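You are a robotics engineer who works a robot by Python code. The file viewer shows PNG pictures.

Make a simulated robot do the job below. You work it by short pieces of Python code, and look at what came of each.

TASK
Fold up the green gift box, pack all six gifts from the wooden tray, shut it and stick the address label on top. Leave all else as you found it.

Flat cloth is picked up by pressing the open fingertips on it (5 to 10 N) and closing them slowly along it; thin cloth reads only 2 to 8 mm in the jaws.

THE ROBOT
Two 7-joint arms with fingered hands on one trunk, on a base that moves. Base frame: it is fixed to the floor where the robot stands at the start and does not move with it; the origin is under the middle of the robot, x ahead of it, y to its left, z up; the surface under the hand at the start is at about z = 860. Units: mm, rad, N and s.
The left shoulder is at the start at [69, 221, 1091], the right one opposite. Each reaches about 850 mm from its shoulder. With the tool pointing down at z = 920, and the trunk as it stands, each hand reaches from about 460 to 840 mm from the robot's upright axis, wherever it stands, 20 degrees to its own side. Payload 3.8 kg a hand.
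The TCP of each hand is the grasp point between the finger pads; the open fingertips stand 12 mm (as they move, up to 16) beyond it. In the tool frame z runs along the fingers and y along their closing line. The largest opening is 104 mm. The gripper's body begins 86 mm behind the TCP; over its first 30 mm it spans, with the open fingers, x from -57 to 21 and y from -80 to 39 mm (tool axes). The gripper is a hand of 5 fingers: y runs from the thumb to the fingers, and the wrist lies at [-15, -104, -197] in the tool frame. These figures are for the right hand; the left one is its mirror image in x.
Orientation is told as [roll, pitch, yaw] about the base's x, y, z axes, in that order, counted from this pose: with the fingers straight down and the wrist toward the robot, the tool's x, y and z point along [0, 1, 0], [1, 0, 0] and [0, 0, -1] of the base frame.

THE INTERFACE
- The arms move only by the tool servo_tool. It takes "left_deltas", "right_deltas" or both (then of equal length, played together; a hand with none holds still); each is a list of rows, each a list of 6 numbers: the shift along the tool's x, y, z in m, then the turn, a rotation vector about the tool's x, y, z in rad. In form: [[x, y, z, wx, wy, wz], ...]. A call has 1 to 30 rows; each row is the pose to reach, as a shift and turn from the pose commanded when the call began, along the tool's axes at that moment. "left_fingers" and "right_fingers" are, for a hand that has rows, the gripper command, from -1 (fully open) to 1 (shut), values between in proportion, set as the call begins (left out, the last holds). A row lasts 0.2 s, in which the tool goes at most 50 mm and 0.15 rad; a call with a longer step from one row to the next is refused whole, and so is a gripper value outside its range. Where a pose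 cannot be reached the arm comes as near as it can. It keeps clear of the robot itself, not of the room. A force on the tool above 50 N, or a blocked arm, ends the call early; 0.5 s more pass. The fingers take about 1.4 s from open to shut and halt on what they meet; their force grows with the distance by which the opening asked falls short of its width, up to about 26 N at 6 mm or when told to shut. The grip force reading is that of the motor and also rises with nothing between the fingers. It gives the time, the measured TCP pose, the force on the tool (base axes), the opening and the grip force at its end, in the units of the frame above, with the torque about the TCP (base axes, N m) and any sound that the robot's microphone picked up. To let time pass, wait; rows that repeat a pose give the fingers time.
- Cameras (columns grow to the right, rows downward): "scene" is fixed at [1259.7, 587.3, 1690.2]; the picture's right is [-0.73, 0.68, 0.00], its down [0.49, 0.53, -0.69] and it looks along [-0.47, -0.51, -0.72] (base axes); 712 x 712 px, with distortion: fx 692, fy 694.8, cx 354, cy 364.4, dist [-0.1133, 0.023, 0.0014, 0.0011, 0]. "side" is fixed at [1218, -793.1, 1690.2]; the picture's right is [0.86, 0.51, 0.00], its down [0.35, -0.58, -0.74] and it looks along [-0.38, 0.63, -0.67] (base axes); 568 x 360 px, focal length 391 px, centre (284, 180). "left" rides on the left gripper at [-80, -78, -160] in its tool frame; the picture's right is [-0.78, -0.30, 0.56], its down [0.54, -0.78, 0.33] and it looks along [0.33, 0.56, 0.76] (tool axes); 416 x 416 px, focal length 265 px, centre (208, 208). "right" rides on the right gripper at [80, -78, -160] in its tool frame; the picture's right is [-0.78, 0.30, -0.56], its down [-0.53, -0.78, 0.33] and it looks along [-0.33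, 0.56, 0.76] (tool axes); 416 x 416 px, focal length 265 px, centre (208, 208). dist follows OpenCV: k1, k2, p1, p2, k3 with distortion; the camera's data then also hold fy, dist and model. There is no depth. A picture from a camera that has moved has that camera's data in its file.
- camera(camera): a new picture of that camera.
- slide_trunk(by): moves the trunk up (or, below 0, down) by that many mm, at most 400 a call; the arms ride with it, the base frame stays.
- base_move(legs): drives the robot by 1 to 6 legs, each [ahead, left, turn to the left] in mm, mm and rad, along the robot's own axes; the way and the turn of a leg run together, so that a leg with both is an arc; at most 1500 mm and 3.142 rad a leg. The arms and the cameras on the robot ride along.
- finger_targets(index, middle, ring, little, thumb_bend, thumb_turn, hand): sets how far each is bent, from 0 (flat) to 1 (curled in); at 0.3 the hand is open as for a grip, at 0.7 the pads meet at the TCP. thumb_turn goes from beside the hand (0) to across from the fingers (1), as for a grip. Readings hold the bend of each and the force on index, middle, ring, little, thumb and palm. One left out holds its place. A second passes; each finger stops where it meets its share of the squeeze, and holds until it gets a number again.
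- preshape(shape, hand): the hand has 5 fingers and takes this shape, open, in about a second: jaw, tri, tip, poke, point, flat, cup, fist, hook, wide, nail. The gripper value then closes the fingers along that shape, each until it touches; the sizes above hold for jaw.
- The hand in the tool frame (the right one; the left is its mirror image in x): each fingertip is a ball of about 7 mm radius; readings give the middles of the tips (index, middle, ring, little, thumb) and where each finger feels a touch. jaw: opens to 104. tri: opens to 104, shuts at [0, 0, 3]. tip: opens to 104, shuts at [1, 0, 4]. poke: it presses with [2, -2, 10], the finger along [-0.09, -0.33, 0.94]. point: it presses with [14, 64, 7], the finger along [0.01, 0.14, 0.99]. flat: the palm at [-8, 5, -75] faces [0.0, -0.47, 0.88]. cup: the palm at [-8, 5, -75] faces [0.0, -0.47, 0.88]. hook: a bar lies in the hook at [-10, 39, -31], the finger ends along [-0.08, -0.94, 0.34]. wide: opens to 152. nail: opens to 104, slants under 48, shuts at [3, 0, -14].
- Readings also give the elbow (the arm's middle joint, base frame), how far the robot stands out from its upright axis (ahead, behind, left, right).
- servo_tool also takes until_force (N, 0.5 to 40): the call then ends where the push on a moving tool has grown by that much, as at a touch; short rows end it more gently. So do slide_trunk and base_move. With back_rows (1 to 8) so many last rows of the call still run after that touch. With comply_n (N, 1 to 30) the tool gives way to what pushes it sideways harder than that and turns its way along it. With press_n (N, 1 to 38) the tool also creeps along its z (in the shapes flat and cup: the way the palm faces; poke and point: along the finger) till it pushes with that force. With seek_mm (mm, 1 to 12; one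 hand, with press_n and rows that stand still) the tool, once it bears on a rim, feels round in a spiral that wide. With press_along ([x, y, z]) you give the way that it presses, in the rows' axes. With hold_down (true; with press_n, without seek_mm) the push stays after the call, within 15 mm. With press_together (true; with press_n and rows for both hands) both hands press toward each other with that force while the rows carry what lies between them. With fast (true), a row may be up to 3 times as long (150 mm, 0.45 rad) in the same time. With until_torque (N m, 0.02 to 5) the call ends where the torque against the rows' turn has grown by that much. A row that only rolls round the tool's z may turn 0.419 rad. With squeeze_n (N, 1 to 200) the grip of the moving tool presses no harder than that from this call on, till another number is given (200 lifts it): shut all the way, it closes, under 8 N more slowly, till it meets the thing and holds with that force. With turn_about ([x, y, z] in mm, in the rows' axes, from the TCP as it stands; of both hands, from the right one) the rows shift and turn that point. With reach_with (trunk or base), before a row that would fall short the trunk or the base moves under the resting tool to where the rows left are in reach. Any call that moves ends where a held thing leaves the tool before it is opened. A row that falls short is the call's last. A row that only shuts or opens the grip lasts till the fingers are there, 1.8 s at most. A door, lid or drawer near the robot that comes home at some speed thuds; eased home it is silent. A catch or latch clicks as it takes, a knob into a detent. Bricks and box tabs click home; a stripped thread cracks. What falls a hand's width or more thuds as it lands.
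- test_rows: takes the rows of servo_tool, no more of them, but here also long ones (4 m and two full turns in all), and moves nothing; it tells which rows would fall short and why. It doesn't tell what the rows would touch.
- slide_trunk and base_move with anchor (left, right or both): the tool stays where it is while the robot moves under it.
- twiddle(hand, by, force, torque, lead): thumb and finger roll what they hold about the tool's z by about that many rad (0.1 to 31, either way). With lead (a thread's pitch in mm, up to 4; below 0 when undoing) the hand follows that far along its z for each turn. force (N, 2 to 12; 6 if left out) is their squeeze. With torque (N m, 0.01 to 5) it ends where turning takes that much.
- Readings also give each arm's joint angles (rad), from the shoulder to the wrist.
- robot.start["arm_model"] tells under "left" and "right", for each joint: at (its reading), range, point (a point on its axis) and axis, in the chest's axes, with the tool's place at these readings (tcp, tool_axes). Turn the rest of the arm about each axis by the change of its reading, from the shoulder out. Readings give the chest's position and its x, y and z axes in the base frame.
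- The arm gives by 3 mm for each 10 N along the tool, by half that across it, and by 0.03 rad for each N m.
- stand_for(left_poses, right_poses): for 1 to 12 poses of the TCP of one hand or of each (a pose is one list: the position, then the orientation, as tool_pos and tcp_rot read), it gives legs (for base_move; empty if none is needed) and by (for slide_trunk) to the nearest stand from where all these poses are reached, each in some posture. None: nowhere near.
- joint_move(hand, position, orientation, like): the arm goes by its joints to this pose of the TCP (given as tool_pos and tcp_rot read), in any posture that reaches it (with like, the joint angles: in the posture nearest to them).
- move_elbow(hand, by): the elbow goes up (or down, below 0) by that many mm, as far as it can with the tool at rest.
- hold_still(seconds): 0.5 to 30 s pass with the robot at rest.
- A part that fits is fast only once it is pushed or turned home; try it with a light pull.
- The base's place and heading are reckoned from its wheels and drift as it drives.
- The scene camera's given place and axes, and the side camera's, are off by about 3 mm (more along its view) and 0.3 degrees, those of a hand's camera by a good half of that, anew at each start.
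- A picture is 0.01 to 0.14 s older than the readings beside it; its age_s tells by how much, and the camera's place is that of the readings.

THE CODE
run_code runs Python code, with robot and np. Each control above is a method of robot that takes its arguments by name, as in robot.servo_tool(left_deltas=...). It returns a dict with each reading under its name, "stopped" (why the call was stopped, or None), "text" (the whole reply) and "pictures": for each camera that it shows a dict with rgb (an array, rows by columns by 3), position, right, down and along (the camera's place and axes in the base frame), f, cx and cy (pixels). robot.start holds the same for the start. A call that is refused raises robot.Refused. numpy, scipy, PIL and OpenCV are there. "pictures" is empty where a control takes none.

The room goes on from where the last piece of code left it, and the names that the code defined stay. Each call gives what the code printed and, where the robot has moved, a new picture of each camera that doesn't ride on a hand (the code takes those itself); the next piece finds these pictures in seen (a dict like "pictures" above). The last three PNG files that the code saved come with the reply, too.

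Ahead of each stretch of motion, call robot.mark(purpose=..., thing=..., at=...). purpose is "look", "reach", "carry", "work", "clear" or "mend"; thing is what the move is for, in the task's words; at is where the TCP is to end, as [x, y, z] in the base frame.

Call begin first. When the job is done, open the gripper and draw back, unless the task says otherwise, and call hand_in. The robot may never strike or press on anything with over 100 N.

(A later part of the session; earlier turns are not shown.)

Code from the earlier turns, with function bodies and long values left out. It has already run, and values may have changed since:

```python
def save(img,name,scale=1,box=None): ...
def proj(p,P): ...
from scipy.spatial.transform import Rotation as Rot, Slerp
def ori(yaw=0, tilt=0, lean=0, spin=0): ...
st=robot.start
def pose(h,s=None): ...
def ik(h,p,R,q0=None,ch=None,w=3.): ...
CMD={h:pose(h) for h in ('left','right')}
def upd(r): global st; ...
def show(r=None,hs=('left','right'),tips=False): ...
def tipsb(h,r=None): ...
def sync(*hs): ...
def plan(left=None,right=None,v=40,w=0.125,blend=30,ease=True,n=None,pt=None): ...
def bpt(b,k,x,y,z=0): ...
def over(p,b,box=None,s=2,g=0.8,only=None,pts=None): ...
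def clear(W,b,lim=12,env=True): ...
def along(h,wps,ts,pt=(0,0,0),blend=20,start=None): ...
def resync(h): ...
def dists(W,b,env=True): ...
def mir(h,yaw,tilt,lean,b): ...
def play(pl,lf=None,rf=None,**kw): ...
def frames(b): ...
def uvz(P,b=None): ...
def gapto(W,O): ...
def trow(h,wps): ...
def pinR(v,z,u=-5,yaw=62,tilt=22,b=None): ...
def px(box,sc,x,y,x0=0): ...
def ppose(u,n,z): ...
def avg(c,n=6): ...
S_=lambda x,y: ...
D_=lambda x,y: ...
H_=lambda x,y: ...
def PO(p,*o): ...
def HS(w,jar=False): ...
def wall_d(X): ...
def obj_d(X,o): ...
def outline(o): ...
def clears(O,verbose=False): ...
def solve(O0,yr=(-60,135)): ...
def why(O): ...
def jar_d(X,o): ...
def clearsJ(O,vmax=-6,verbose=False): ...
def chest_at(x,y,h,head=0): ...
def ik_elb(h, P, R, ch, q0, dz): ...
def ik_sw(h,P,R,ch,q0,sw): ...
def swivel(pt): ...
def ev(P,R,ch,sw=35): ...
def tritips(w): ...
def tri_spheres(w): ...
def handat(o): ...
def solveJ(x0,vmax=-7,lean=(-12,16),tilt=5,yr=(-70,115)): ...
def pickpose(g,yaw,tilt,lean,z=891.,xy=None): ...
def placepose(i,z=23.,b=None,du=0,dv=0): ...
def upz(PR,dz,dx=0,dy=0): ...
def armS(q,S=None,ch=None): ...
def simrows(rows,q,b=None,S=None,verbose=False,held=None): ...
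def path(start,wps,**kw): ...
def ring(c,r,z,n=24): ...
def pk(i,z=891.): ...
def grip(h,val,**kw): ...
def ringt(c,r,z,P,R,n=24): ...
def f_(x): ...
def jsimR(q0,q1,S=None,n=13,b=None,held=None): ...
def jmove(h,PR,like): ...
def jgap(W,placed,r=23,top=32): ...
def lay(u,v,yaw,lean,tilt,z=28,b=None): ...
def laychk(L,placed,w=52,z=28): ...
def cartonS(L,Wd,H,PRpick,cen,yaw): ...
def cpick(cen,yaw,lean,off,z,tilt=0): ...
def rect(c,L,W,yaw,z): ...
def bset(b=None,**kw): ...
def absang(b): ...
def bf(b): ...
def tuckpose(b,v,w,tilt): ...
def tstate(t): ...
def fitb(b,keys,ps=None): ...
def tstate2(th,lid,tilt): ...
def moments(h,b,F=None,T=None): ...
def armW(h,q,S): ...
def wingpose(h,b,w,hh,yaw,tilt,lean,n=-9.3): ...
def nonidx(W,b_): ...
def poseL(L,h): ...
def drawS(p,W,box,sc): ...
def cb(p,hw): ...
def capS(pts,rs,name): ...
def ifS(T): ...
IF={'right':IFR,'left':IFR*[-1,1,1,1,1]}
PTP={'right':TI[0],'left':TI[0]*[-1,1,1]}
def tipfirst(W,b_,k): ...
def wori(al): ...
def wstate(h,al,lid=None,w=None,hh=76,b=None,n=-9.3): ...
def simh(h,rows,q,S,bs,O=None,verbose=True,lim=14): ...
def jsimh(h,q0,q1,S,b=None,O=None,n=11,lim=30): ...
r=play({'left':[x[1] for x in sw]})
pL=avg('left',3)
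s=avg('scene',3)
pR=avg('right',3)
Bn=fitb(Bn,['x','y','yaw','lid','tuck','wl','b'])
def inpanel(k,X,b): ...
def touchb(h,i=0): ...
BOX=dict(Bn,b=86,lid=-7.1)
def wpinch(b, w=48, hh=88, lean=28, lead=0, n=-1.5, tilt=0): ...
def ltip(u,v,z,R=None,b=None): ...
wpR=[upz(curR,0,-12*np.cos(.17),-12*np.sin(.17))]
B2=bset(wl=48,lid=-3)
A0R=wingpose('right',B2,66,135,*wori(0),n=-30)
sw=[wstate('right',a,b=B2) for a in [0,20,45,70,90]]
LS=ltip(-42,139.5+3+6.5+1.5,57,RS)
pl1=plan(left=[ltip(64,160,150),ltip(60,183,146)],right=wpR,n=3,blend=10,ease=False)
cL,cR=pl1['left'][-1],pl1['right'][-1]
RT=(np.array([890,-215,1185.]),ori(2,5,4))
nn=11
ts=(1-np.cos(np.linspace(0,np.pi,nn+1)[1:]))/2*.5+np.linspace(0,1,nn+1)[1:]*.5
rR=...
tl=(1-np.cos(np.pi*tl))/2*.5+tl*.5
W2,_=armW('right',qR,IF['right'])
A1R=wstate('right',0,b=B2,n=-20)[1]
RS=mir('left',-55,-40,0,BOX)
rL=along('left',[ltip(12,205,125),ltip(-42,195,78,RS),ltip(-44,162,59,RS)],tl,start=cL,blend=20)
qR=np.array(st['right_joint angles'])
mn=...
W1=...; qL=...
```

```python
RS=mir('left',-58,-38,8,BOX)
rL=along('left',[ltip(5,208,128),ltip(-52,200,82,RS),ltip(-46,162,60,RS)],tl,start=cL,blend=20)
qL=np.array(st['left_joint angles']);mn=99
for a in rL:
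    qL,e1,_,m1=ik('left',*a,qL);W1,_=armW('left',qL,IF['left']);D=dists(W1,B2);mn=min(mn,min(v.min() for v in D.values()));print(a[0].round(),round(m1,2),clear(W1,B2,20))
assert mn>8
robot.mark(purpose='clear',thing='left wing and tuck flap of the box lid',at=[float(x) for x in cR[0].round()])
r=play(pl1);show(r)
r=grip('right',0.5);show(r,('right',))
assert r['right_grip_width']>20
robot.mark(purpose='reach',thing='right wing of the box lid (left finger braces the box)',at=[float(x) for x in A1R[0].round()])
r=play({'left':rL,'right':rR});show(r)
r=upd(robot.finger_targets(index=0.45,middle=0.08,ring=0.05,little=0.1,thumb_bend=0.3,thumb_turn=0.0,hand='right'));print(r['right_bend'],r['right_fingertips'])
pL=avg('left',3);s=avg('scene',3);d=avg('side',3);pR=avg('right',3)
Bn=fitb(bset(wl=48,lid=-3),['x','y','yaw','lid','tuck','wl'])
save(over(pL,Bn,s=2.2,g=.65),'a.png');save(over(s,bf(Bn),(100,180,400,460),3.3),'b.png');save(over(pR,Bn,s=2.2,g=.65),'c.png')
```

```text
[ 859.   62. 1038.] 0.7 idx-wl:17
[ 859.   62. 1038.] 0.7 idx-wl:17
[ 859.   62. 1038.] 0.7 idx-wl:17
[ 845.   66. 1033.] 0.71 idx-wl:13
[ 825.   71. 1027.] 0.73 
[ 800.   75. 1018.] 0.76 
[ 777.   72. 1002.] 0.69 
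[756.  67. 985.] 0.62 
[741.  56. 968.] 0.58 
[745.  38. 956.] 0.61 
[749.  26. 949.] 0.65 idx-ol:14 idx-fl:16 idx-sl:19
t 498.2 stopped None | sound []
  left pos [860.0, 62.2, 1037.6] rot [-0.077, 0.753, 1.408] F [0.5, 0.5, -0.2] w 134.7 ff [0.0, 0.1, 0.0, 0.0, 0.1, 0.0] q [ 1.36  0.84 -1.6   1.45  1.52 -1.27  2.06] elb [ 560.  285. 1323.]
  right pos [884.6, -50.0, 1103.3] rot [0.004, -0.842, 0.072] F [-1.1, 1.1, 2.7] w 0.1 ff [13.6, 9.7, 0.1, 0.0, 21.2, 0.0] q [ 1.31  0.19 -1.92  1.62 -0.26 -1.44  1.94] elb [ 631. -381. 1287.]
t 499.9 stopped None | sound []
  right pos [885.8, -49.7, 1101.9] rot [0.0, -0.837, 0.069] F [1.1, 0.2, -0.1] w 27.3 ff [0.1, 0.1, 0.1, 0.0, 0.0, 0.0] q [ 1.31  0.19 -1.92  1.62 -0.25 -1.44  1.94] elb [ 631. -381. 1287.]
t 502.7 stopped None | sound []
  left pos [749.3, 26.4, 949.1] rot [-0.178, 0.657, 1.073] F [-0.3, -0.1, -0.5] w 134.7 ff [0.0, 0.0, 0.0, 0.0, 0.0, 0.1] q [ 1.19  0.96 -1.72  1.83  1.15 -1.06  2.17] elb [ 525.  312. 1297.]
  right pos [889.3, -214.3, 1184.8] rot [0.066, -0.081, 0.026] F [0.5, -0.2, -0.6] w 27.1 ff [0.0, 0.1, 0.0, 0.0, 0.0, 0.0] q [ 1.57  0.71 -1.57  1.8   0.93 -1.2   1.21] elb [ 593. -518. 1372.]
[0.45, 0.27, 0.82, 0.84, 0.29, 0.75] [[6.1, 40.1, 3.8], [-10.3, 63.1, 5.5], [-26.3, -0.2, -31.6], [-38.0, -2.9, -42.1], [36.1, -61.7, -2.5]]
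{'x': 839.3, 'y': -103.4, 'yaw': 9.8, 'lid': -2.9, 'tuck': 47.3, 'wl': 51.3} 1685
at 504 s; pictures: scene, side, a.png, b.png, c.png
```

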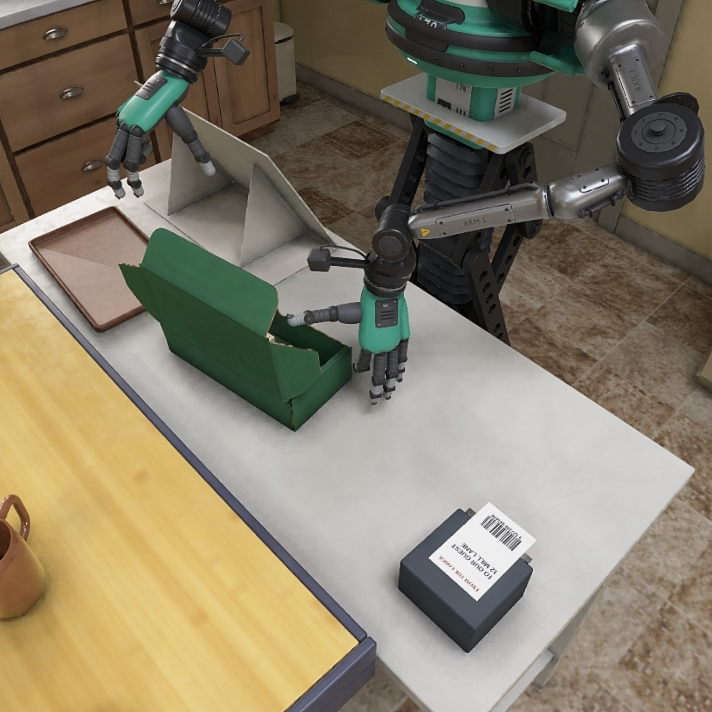

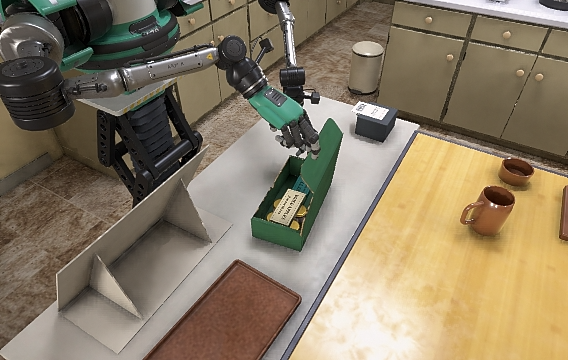

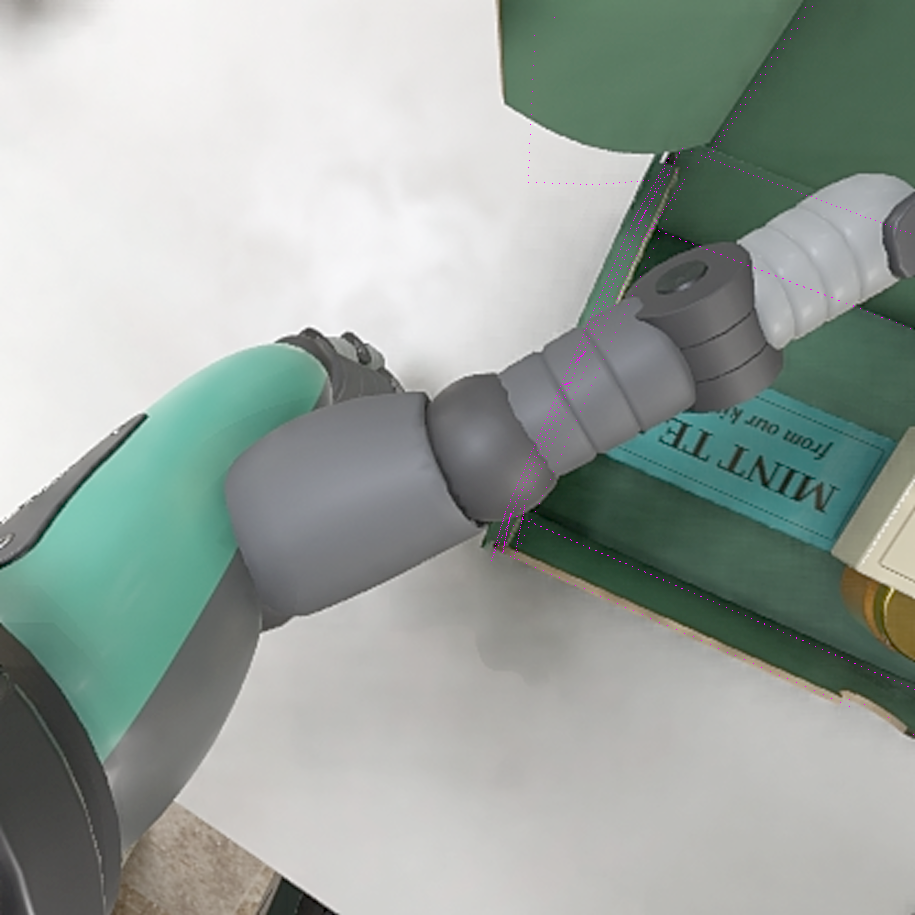

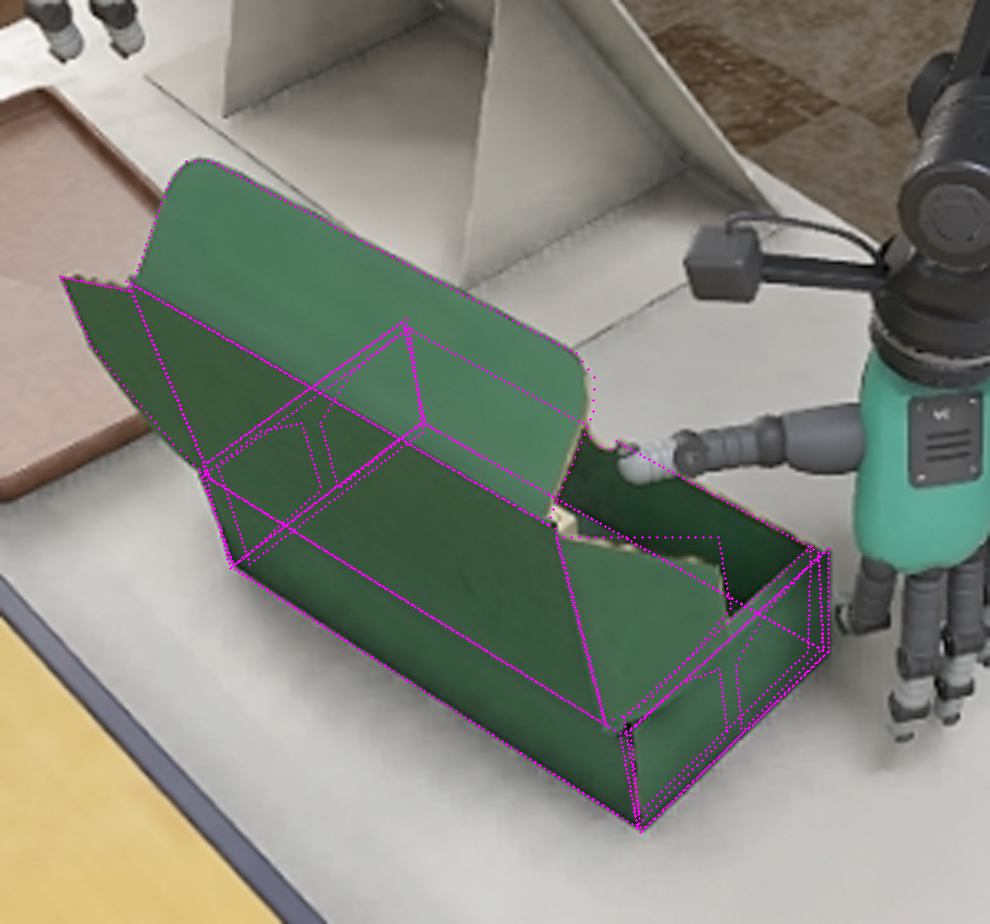

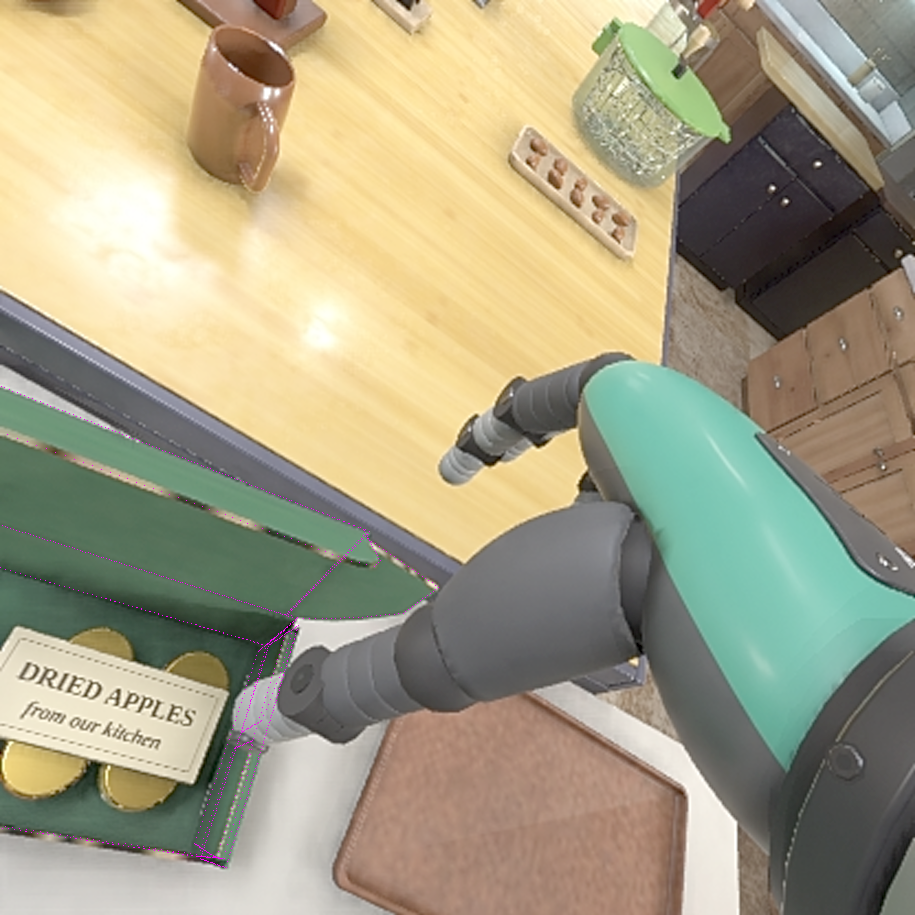

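```python
BOX=dict(Bn,wl=40)
print(resync('left'));sync('right');CMD['right']=rR[-1]
PTP['right']=np.array([6.1,40.,3.8])
A0R=wingpose('right',BOX,66,135,*wori(0),n=-30);A1R=wstate('right',0,w=57,n=-16)[1]
LS=ltip(-44,151,58,RS)
rR2=path(CMD['right'],[upz(A0R,35),A0R,A1R],v=34,blend=25);n_=len(rR2)
rL2=along('left',[LS],np.clip(np.arange(1,n_+1)/4,0,1))
W1,_=armW('left',ik('left',*LS)[0],IF['left'])
qR=simh('right',rR2,np.array(st['right_joint angles']),IF['right'],BOX,W1)
r=play({'left':rL2,'right':rR2});show(r);print(r['right_bend'],r['right_fingertips'])
print(uvz(tipsb('left')[0]),inpanel('wr',tipsb('right')[0],BOX))
s=avg('scene',3);d=avg('side',3);pR=avg('right',3)
save(over(s,bf(BOX),(60,180,400,460),2.9),'b.png');save(over(pR,BOX,s=2.2,g=.65),'c.png')
```

```text
[ 0.  -0.5 -0.4]
   [ 897. -221. 1179.] e 0.0 m 0.74 [ 1.56  0.7  -1.56  1.74  0.98 -1.18  1.18] rch 445 easel 200 gap 167 
   [ 909. -232. 1166.] e 0.0 m 0.80 [ 1.54  0.67 -1.54  1.62  1.08 -1.18  1.11] rch 471 easel 194 gap 180 
   [ 924. -244. 1152.] e 0.0 m 0.78 [ 1.51  0.63 -1.52  1.45  1.2  -1.19  1.03] rch 503 easel 185 gap 200 
   [ 938. -257. 1138.] e 0.0 m 0.76 [ 1.49  0.56 -1.5   1.26  1.3  -1.22  0.93] rch 536 easel 176 gap 223 
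   [ 953. -270. 1122.] e 0.0 m 0.71 [ 1.46  0.47 -1.47  1.01  1.4  -1.26  0.81] rch 571 easel 166 gap 249 
   [ 957. -274. 1090.] e 0.0 m 0.74 [ 1.41  0.41 -1.47  0.89  1.42 -1.24  0.76] rch 585 easel 151 gap 253 
   [ 948. -272. 1058.] e 0.0 m 0.79 [ 1.36  0.43 -1.49  0.93  1.4  -1.18  0.79] rch 581 easel 136 gap 242 
   [ 940. -270. 1036.] e 0.0 m 0.82 [ 1.33  0.45 -1.5   0.96  1.38 -1.15  0.81] rch 577 easel 127 gap 227 idx-wr:9
   [ 936. -269. 1026.] e 0.0 m 0.82 [ 1.31  0.45 -1.51  0.97  1.37 -1.13  0.82] rch 576 easel 123 gap 221 idx-wr:7
t 506.2 stopped None | sound []
  left pos [754.9, 15.6, 946.9] rot [-0.178, 0.657, 1.073] F [-0.1, 0.0, 0.1] w 134.7 ff [0.0, 0.1, 0.0, 0.1, 0.1, 0.0] q [ 1.19  0.92 -1.72  1.81  1.15 -1.07  2.18] elb [ 530.  303. 1290.]
  right pos [934.6, -268.1, 1027.3] rot [0.192, 0.43, -0.187] F [1.1, 1.0, -0.2] w 121.1 ff [0.1, 0.0, 0.0, 0.0, 0.1, 0.0] q [ 1.34  0.46 -1.54  0.99  1.4  -1.13  0.83] elb [ 616. -457. 1308.]
[0.45, 0.08, 0.33, 0.45, 0.35, 0.21] [[6.1, 40.1, 3.8], [-10.8, 95.4, -11.3], [-28.7, 57.8, -10.9], [-42.4, 44.3, -21.6], [98.9, -42.0, -53.0]]
[[-47.7 152.1  60.3]] [ 55.8  76.8 -14.8]
at 506 s; pictures: scene, side, b.png, c.png
```

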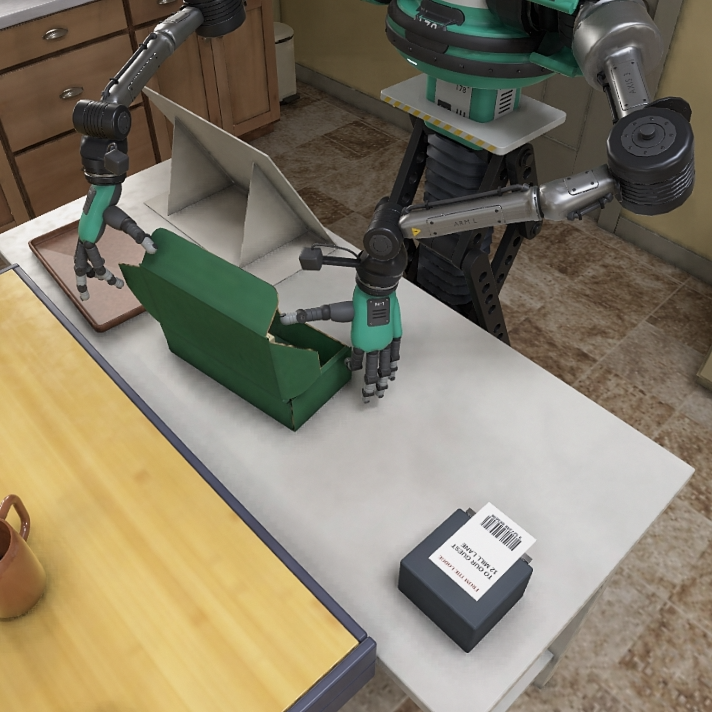

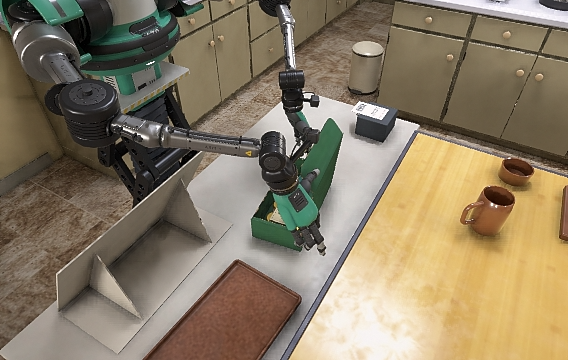

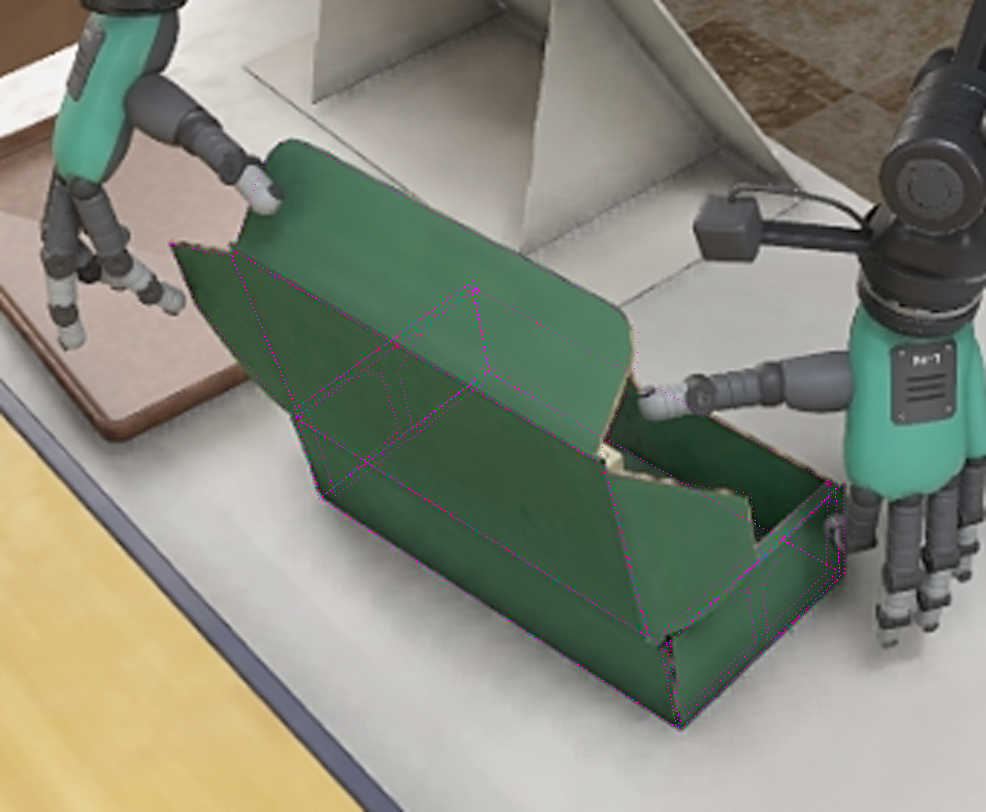

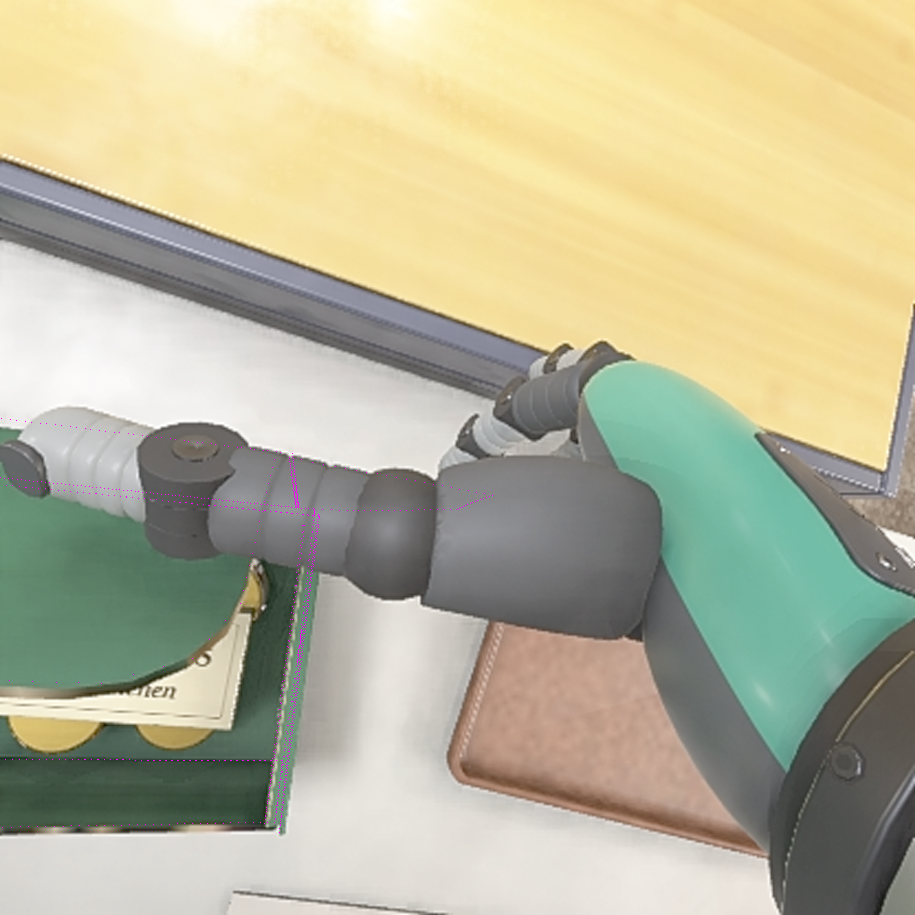

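```python
print(resync('left'));print(inpanel('tuck',tipsb('right')[4],BOX))
als=[-2,4,12,22,33,44,55,66,76,84,88]
sw=[wstate('right',a,w=np.interp(a,[0,30,88],[57,52,44])) for a in als]
rr=[x[1] for x in sw]
rl=along('left',[ltip(-44,148.5,58,RS)],np.clip(np.arange(1,len(rr)+1)/3,0,1))
robot.mark(purpose='work',thing='right wing of the box lid',at=[float(x) for x in rr[-1][0].round()])
r=play({'left':rl,'right':rr});show(r);print(r['right_fingertips'],r['right_touch'],r['left_touch'])
pL=avg('left',3);s=avg('scene',3);d=avg('side',3);pR=avg('right',3)
Bn=fitb(bset(wr=80),['x','y','yaw','lid','tuck'])
print(inpanel('wr',tipsb('right')[0],Bn),uvz(tipsb('left')[0],Bn))
save(over(pL,Bn,s=2.2,g=.65),'a.png');save(over(s,bf(Bn),(60,180,400,460),2.9),'b.png');save(over(d,bf(Bn),(220,80,400,270),5),'c.png')
```

```text
[-1.3  0.  -0.2]
[ 36.4 -93.7 -24.2]
t 508.9 stopped None | sound []
  left pos [752.8, 14.3, 946.8] rot [-0.173, 0.656, 1.074] F [-1.5, 3.2, 0.0] w 135.6 ff [3.1, 0.0, 0.0, 0.0, 0.0, 0.0] q [ 1.19  0.92 -1.72  1.81  1.14 -1.07  2.19] elb [ 535.  302. 1292.]
  right pos [887.1, -215.5, 1044.7] rot [0.075, 0.722, -1.132] F [2.3, -4.8, 1.0] w 132.1 ff [1.8, 0.0, 4.4, 0.1, 0.1, 0.0] q [ 1.32  0.48 -1.5   1.18  1.44 -1.37  1.88] elb [ 616. -462. 1310.]
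[[5.6, 35.1, 4.2], [-10.8, 95.4, -11.3], [-32.0, 92.7, -19.1], [-49.8, 72.0, -30.7], [108.2, -28.1, -80.3]] [[0.9, 33.9, 5.1], None, [-27.6, 60.5, -46.9], None, None] [[-3.2, 34.1, 5.0], None, None, None, None]
{'x': 816.9, 'y': -108.0, 'yaw': 1.4, 'lid': 5.3, 'tuck': 47.2} 1449
[-6.9 84.7 -1.5] [[-48.8 148.3  59.9]]
at 509 s; pictures: scene, side, a.png, b.png, c.png
```

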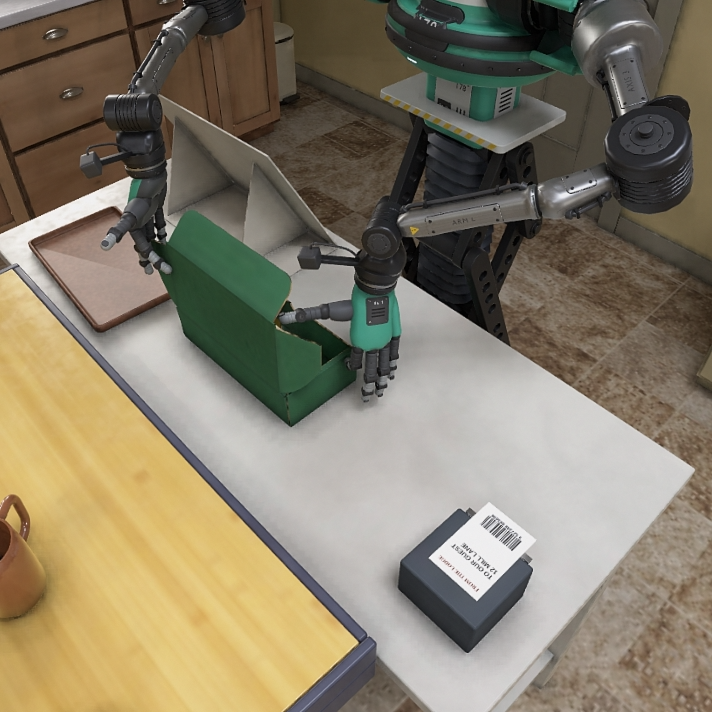

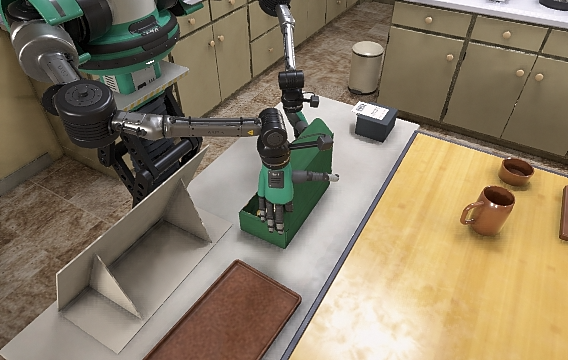

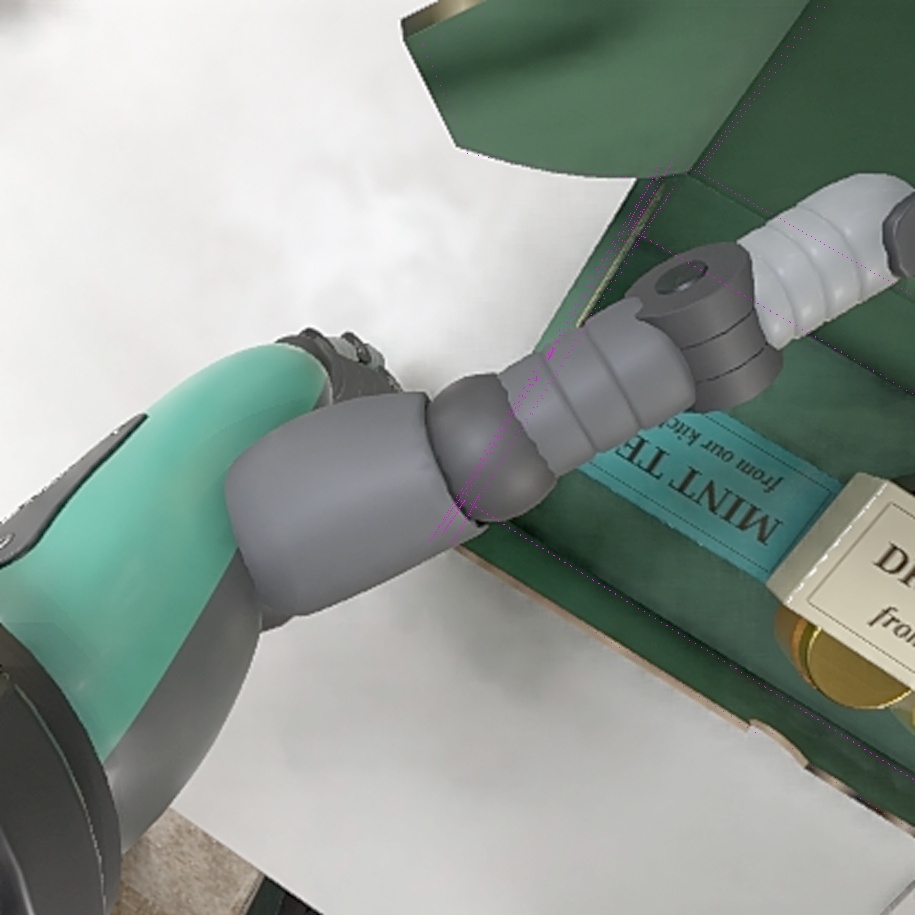

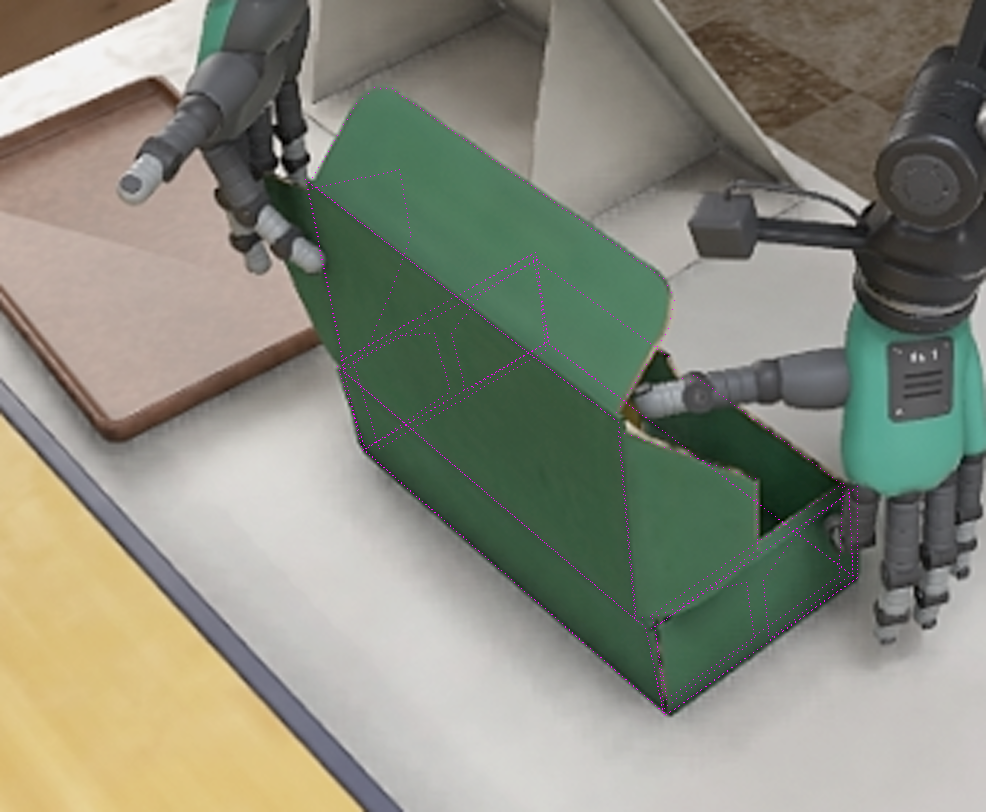

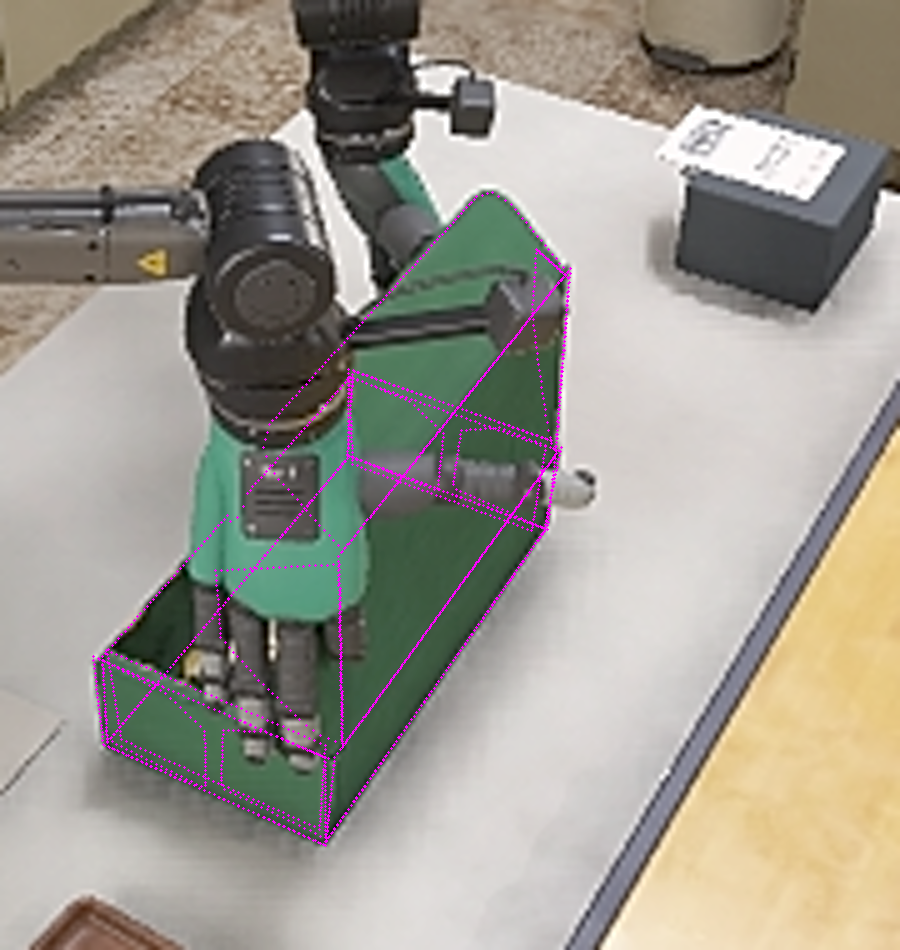

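```python
BOX=dict(Bn,wr=20)
Bn=fitb(BOX,['wr','wl'])
for a in(10,20,30,40):
    b_=bset(wr=a);print(a,'idx',inpanel('wr',touchb('right',0),b_),'ring',inpanel('wr',touchb('right',2),b_),((proj(s,bpt(bf(b_),'wr',63,104,-3)[None])[0]-[120,215]+.5)*9).round(),((proj(s,bpt(bf(b_),'wr',44,34,-3)[None])[0]-[120,215]+.5)*9).round())
save(over(s,bf(BOX),(120,215,220,325),9,only=['wr','lid','tuck']),'b.png');save(over(pR,BOX,s=2.2,g=.65),'c.png')
W,_=armW('right',np.array(st['right_joint angles']),IF['right']);print(clear(W,BOX,15))
W,_=armW('left',np.array(st['left_joint angles']),IF['left']);print(clear(W,BOX,25))
print(uvz(tipsb('right')),uvz(touchb('right',2)))
```

```text
{'wr': 4.8, 'wl': 51.3} 1214
10 idx [ 0.2 84.7 -2.2] ring [ 62.  104.6  -5.1] [285. 212.] [393. 578.]
20 idx [-0.2 84.7 -2.2] ring [ 60.1 104.6 -15.8] [343. 193.] [432. 564.]
30 idx [-0.6 84.7 -2.1] ring [ 56.5 104.6 -26. ] [404. 180.] [473. 554.]
40 idx [-0.9 84.7 -2. ] ring [ 51.1 104.6 -35.4] [466. 173.] [515. 548.]
lit-wr:-1 idx-lid:0 idx-wr:0 ring-wr:8
idx-ol:-3 idx-fl:-1 idx-il:7 idx-sl:8 cam-tuck:17 idx-front:21
[[  79.6 -128.8  155.7]
 [  85.5 -185.9  126.5]
 [  66.5 -196.5  132.9]
 [  45.9 -196.   154.3]
 [ 172.8 -102.3  266.4]] [[  66.3 -190.4  175.3]]
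at 509 s; pictures: b.png, c.png
```

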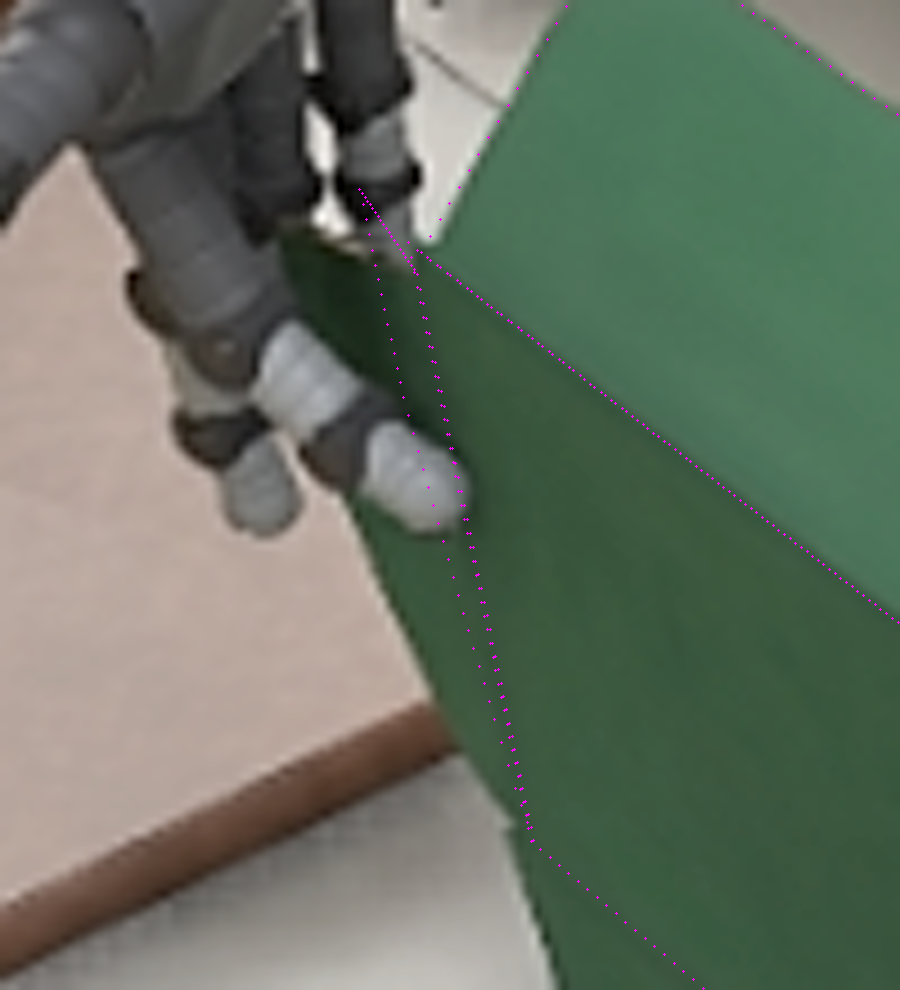

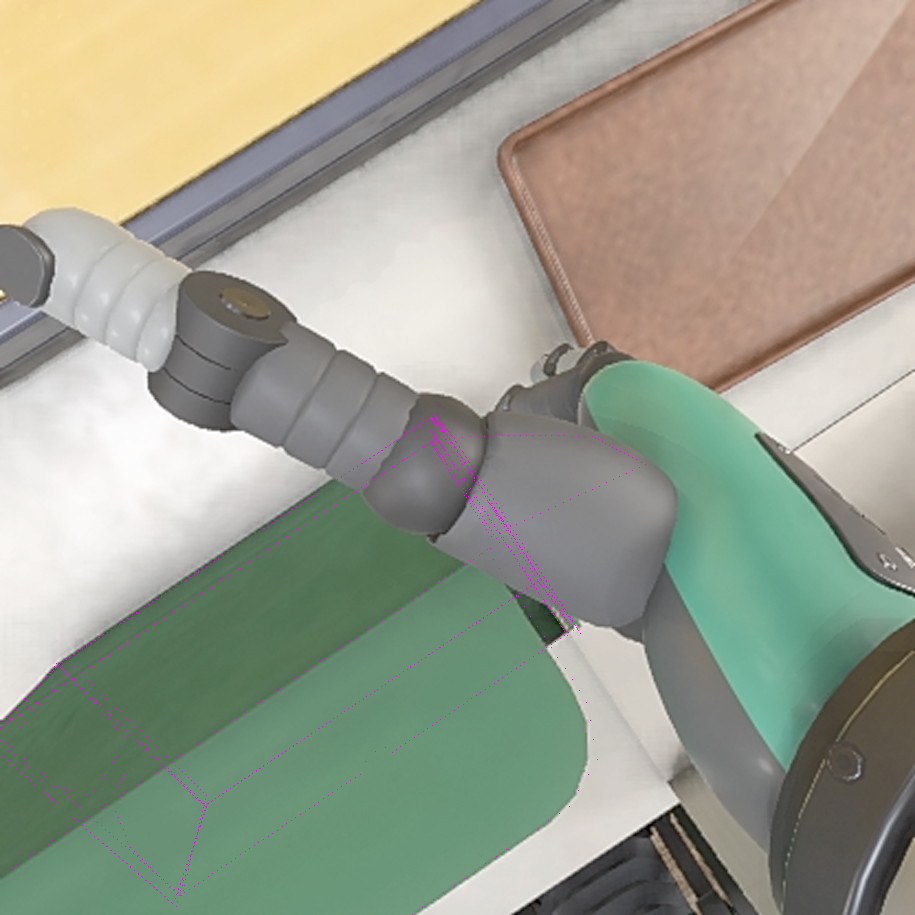

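```python
BOX['wr']=6;BOX['wl']=42
print(resync('left'),resync('right'))
print(CMD['right'][0],pose('right')[0],rr[-1][0])
CMD['right']=rr[-1];CMD['left']=rl[-1]
CT=np.array([-27.6,60.5,-46.9]);P0_,R0_=CMD['right'];C0=P0_+R0_@CT
Fw=frames(BOX)['wr'];ax=Fw[:3,1];o_=Fw[:3,3];print(ax)
Lc=touchb('left')
def stage(D_,extra,lead):
    Rr=Rot.from_rotvec(-np.radians(D_)*ax).as_matrix();C=o_+Rr@(C0-o_);e=Lc-C;e[2]=0;C=C+extra*e/np.linalg.norm(e)
    R=Rot.from_rotvec(-np.radians(D_+lead)*ax).as_matrix()@R0_;return C-R@CT,R
seq=[(0,3,5),(2,6,8),(7,6,9),(14,5,9),(21,4,9),(27,3,8),(35,1,7),(43,0,6),(50,-1,5),(56,-2,4)]
WLn,_=armW('left',np.array(st['left_joint angles']),IF['left'])
q=np.array(st['right_joint angles'])
for a in seq:
    PR=stage(*a);b_=bset(wr=6+a[0]);q,e,an,m=ik('right',*PR,q);W,pt=armW('right',q,IF['right'])
    print(a,PR[0].round(),round(e,1),round(m,2),q.round(2),round(np.linalg.norm(pt[5]-pt[1])),'easel',round(dists(W,b_)['easel'].min()),'gap',round(gapto(W,WLn)),uvz(PR[0]+PR[1]@PTP['right'])[0],clear(W,b_,12))
```

```text
[ 0.9 -1.2  0.1] [-0.3  4.4 -1.8]
[ 886.83 -211.07 1042.93] [ 887.1 -215.5 1044.7] [ 887.92 -211.71 1043.76]
[-0.02 -0.    1.  ]
(0, 3, 5) [ 894. -209. 1044.] 0.0 0.62 [ 1.32  0.46 -1.49  1.16  1.44 -1.36  1.95] 551 easel 125 gap 229 [  86.7 -126.5  151.6] ring-wr:-7 idx-lid:5 idx-wr:5 mid-wr:8 lit-wr:9
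(2, 6, 8) [ 898. -206. 1044.] 0.0 0.63 [ 1.31  0.46 -1.49  1.17  1.43 -1.35  2.05] 550 easel 125 gap 228 [  88.6 -125.4  151.7] ring-wr:-9 idx-lid:7 mid-wr:7 idx-wr:8 lit-wr:11
(7, 6, 9) [ 901. -207. 1044.] 0.0 0.63 [ 1.31  0.47 -1.49  1.19  1.41 -1.35  2.17] 547 easel 125 gap 230 [  89.3 -127.5  151.7] ring-wr:-9 mid-wr:7 idx-lid:8 idx-wr:8 lit-wr:11
(14, 5, 9) [ 904. -209. 1044.] 0.0 0.64 [ 1.31  0.48 -1.49  1.21  1.4  -1.34  2.3 ] 544 easel 125 gap 233 [  89.  -130.6  151.7] ring-wr:-7 idx-lid:7 mid-wr:7 idx-wr:8 lit-wr:11
(21, 4, 9) [ 907. -212. 1044.] 0.0 0.53 [ 1.31  0.49 -1.49  1.24  1.38 -1.34  2.44] 540 easel 125 gap 236 [  88.4 -133.7  151.7] ring-wr:-7 idx-lid:7 mid-wr:7 idx-wr:8 lit-wr:11
(27, 3, 8) [ 908. -213. 1044.] 0.0 0.43 [ 1.3   0.5  -1.49  1.26  1.37 -1.34  2.54] 537 easel 125 gap 238 [  87.  -135.6  151.6] ring-wr:-7 idx-lid:7 idx-wr:7 mid-wr:8 lit-wr:10
(35, 1, 7) [ 910. -217. 1044.] 0.0 0.29 [ 1.3   0.5  -1.49  1.28  1.35 -1.34  2.68] 533 easel 124 gap 238 [  85.5 -138.6  151.6] ring-wr:-6 idx-lid:7 idx-wr:7 lit-wr:9 mid-wr:9
(43, 0, 6) [ 912. -219. 1044.] 0.0 0.15 [ 1.3   0.51 -1.48  1.3   1.33 -1.34  2.82] 530 easel 124 gap 235 [  83.6 -140.4  151.5] ring-wr:-6 idx-lid:7 idx-wr:7 lit-wr:8 mid-wr:9 palm-tuck:12
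(50, -1, 5) [ 913. -221. 1044.] 0.0 0.03 [ 1.29  0.51 -1.48  1.31  1.31 -1.35  2.94] 528 easel 123 gap 232 [  81.9 -141.6  151.5] ring-wr:-6 idx-lid:7 idx-wr:7 lit-wr:7 palm-tuck:8 mid-wr:10
(56, -2, 4) [ 914. -222. 1044.] 0.0 0.0 [ 1.08  0.46 -1.14  1.32  1.06 -1.51  2.97] 527 easel 86 gap 230 [  80.5 -142.4  151.5] ring-wr:-5 palm-tuck:4 lit-wr:6 idx-wr:7 idx-lid:8 mid-wr:11
at 509 s; pictures: scene, side
```

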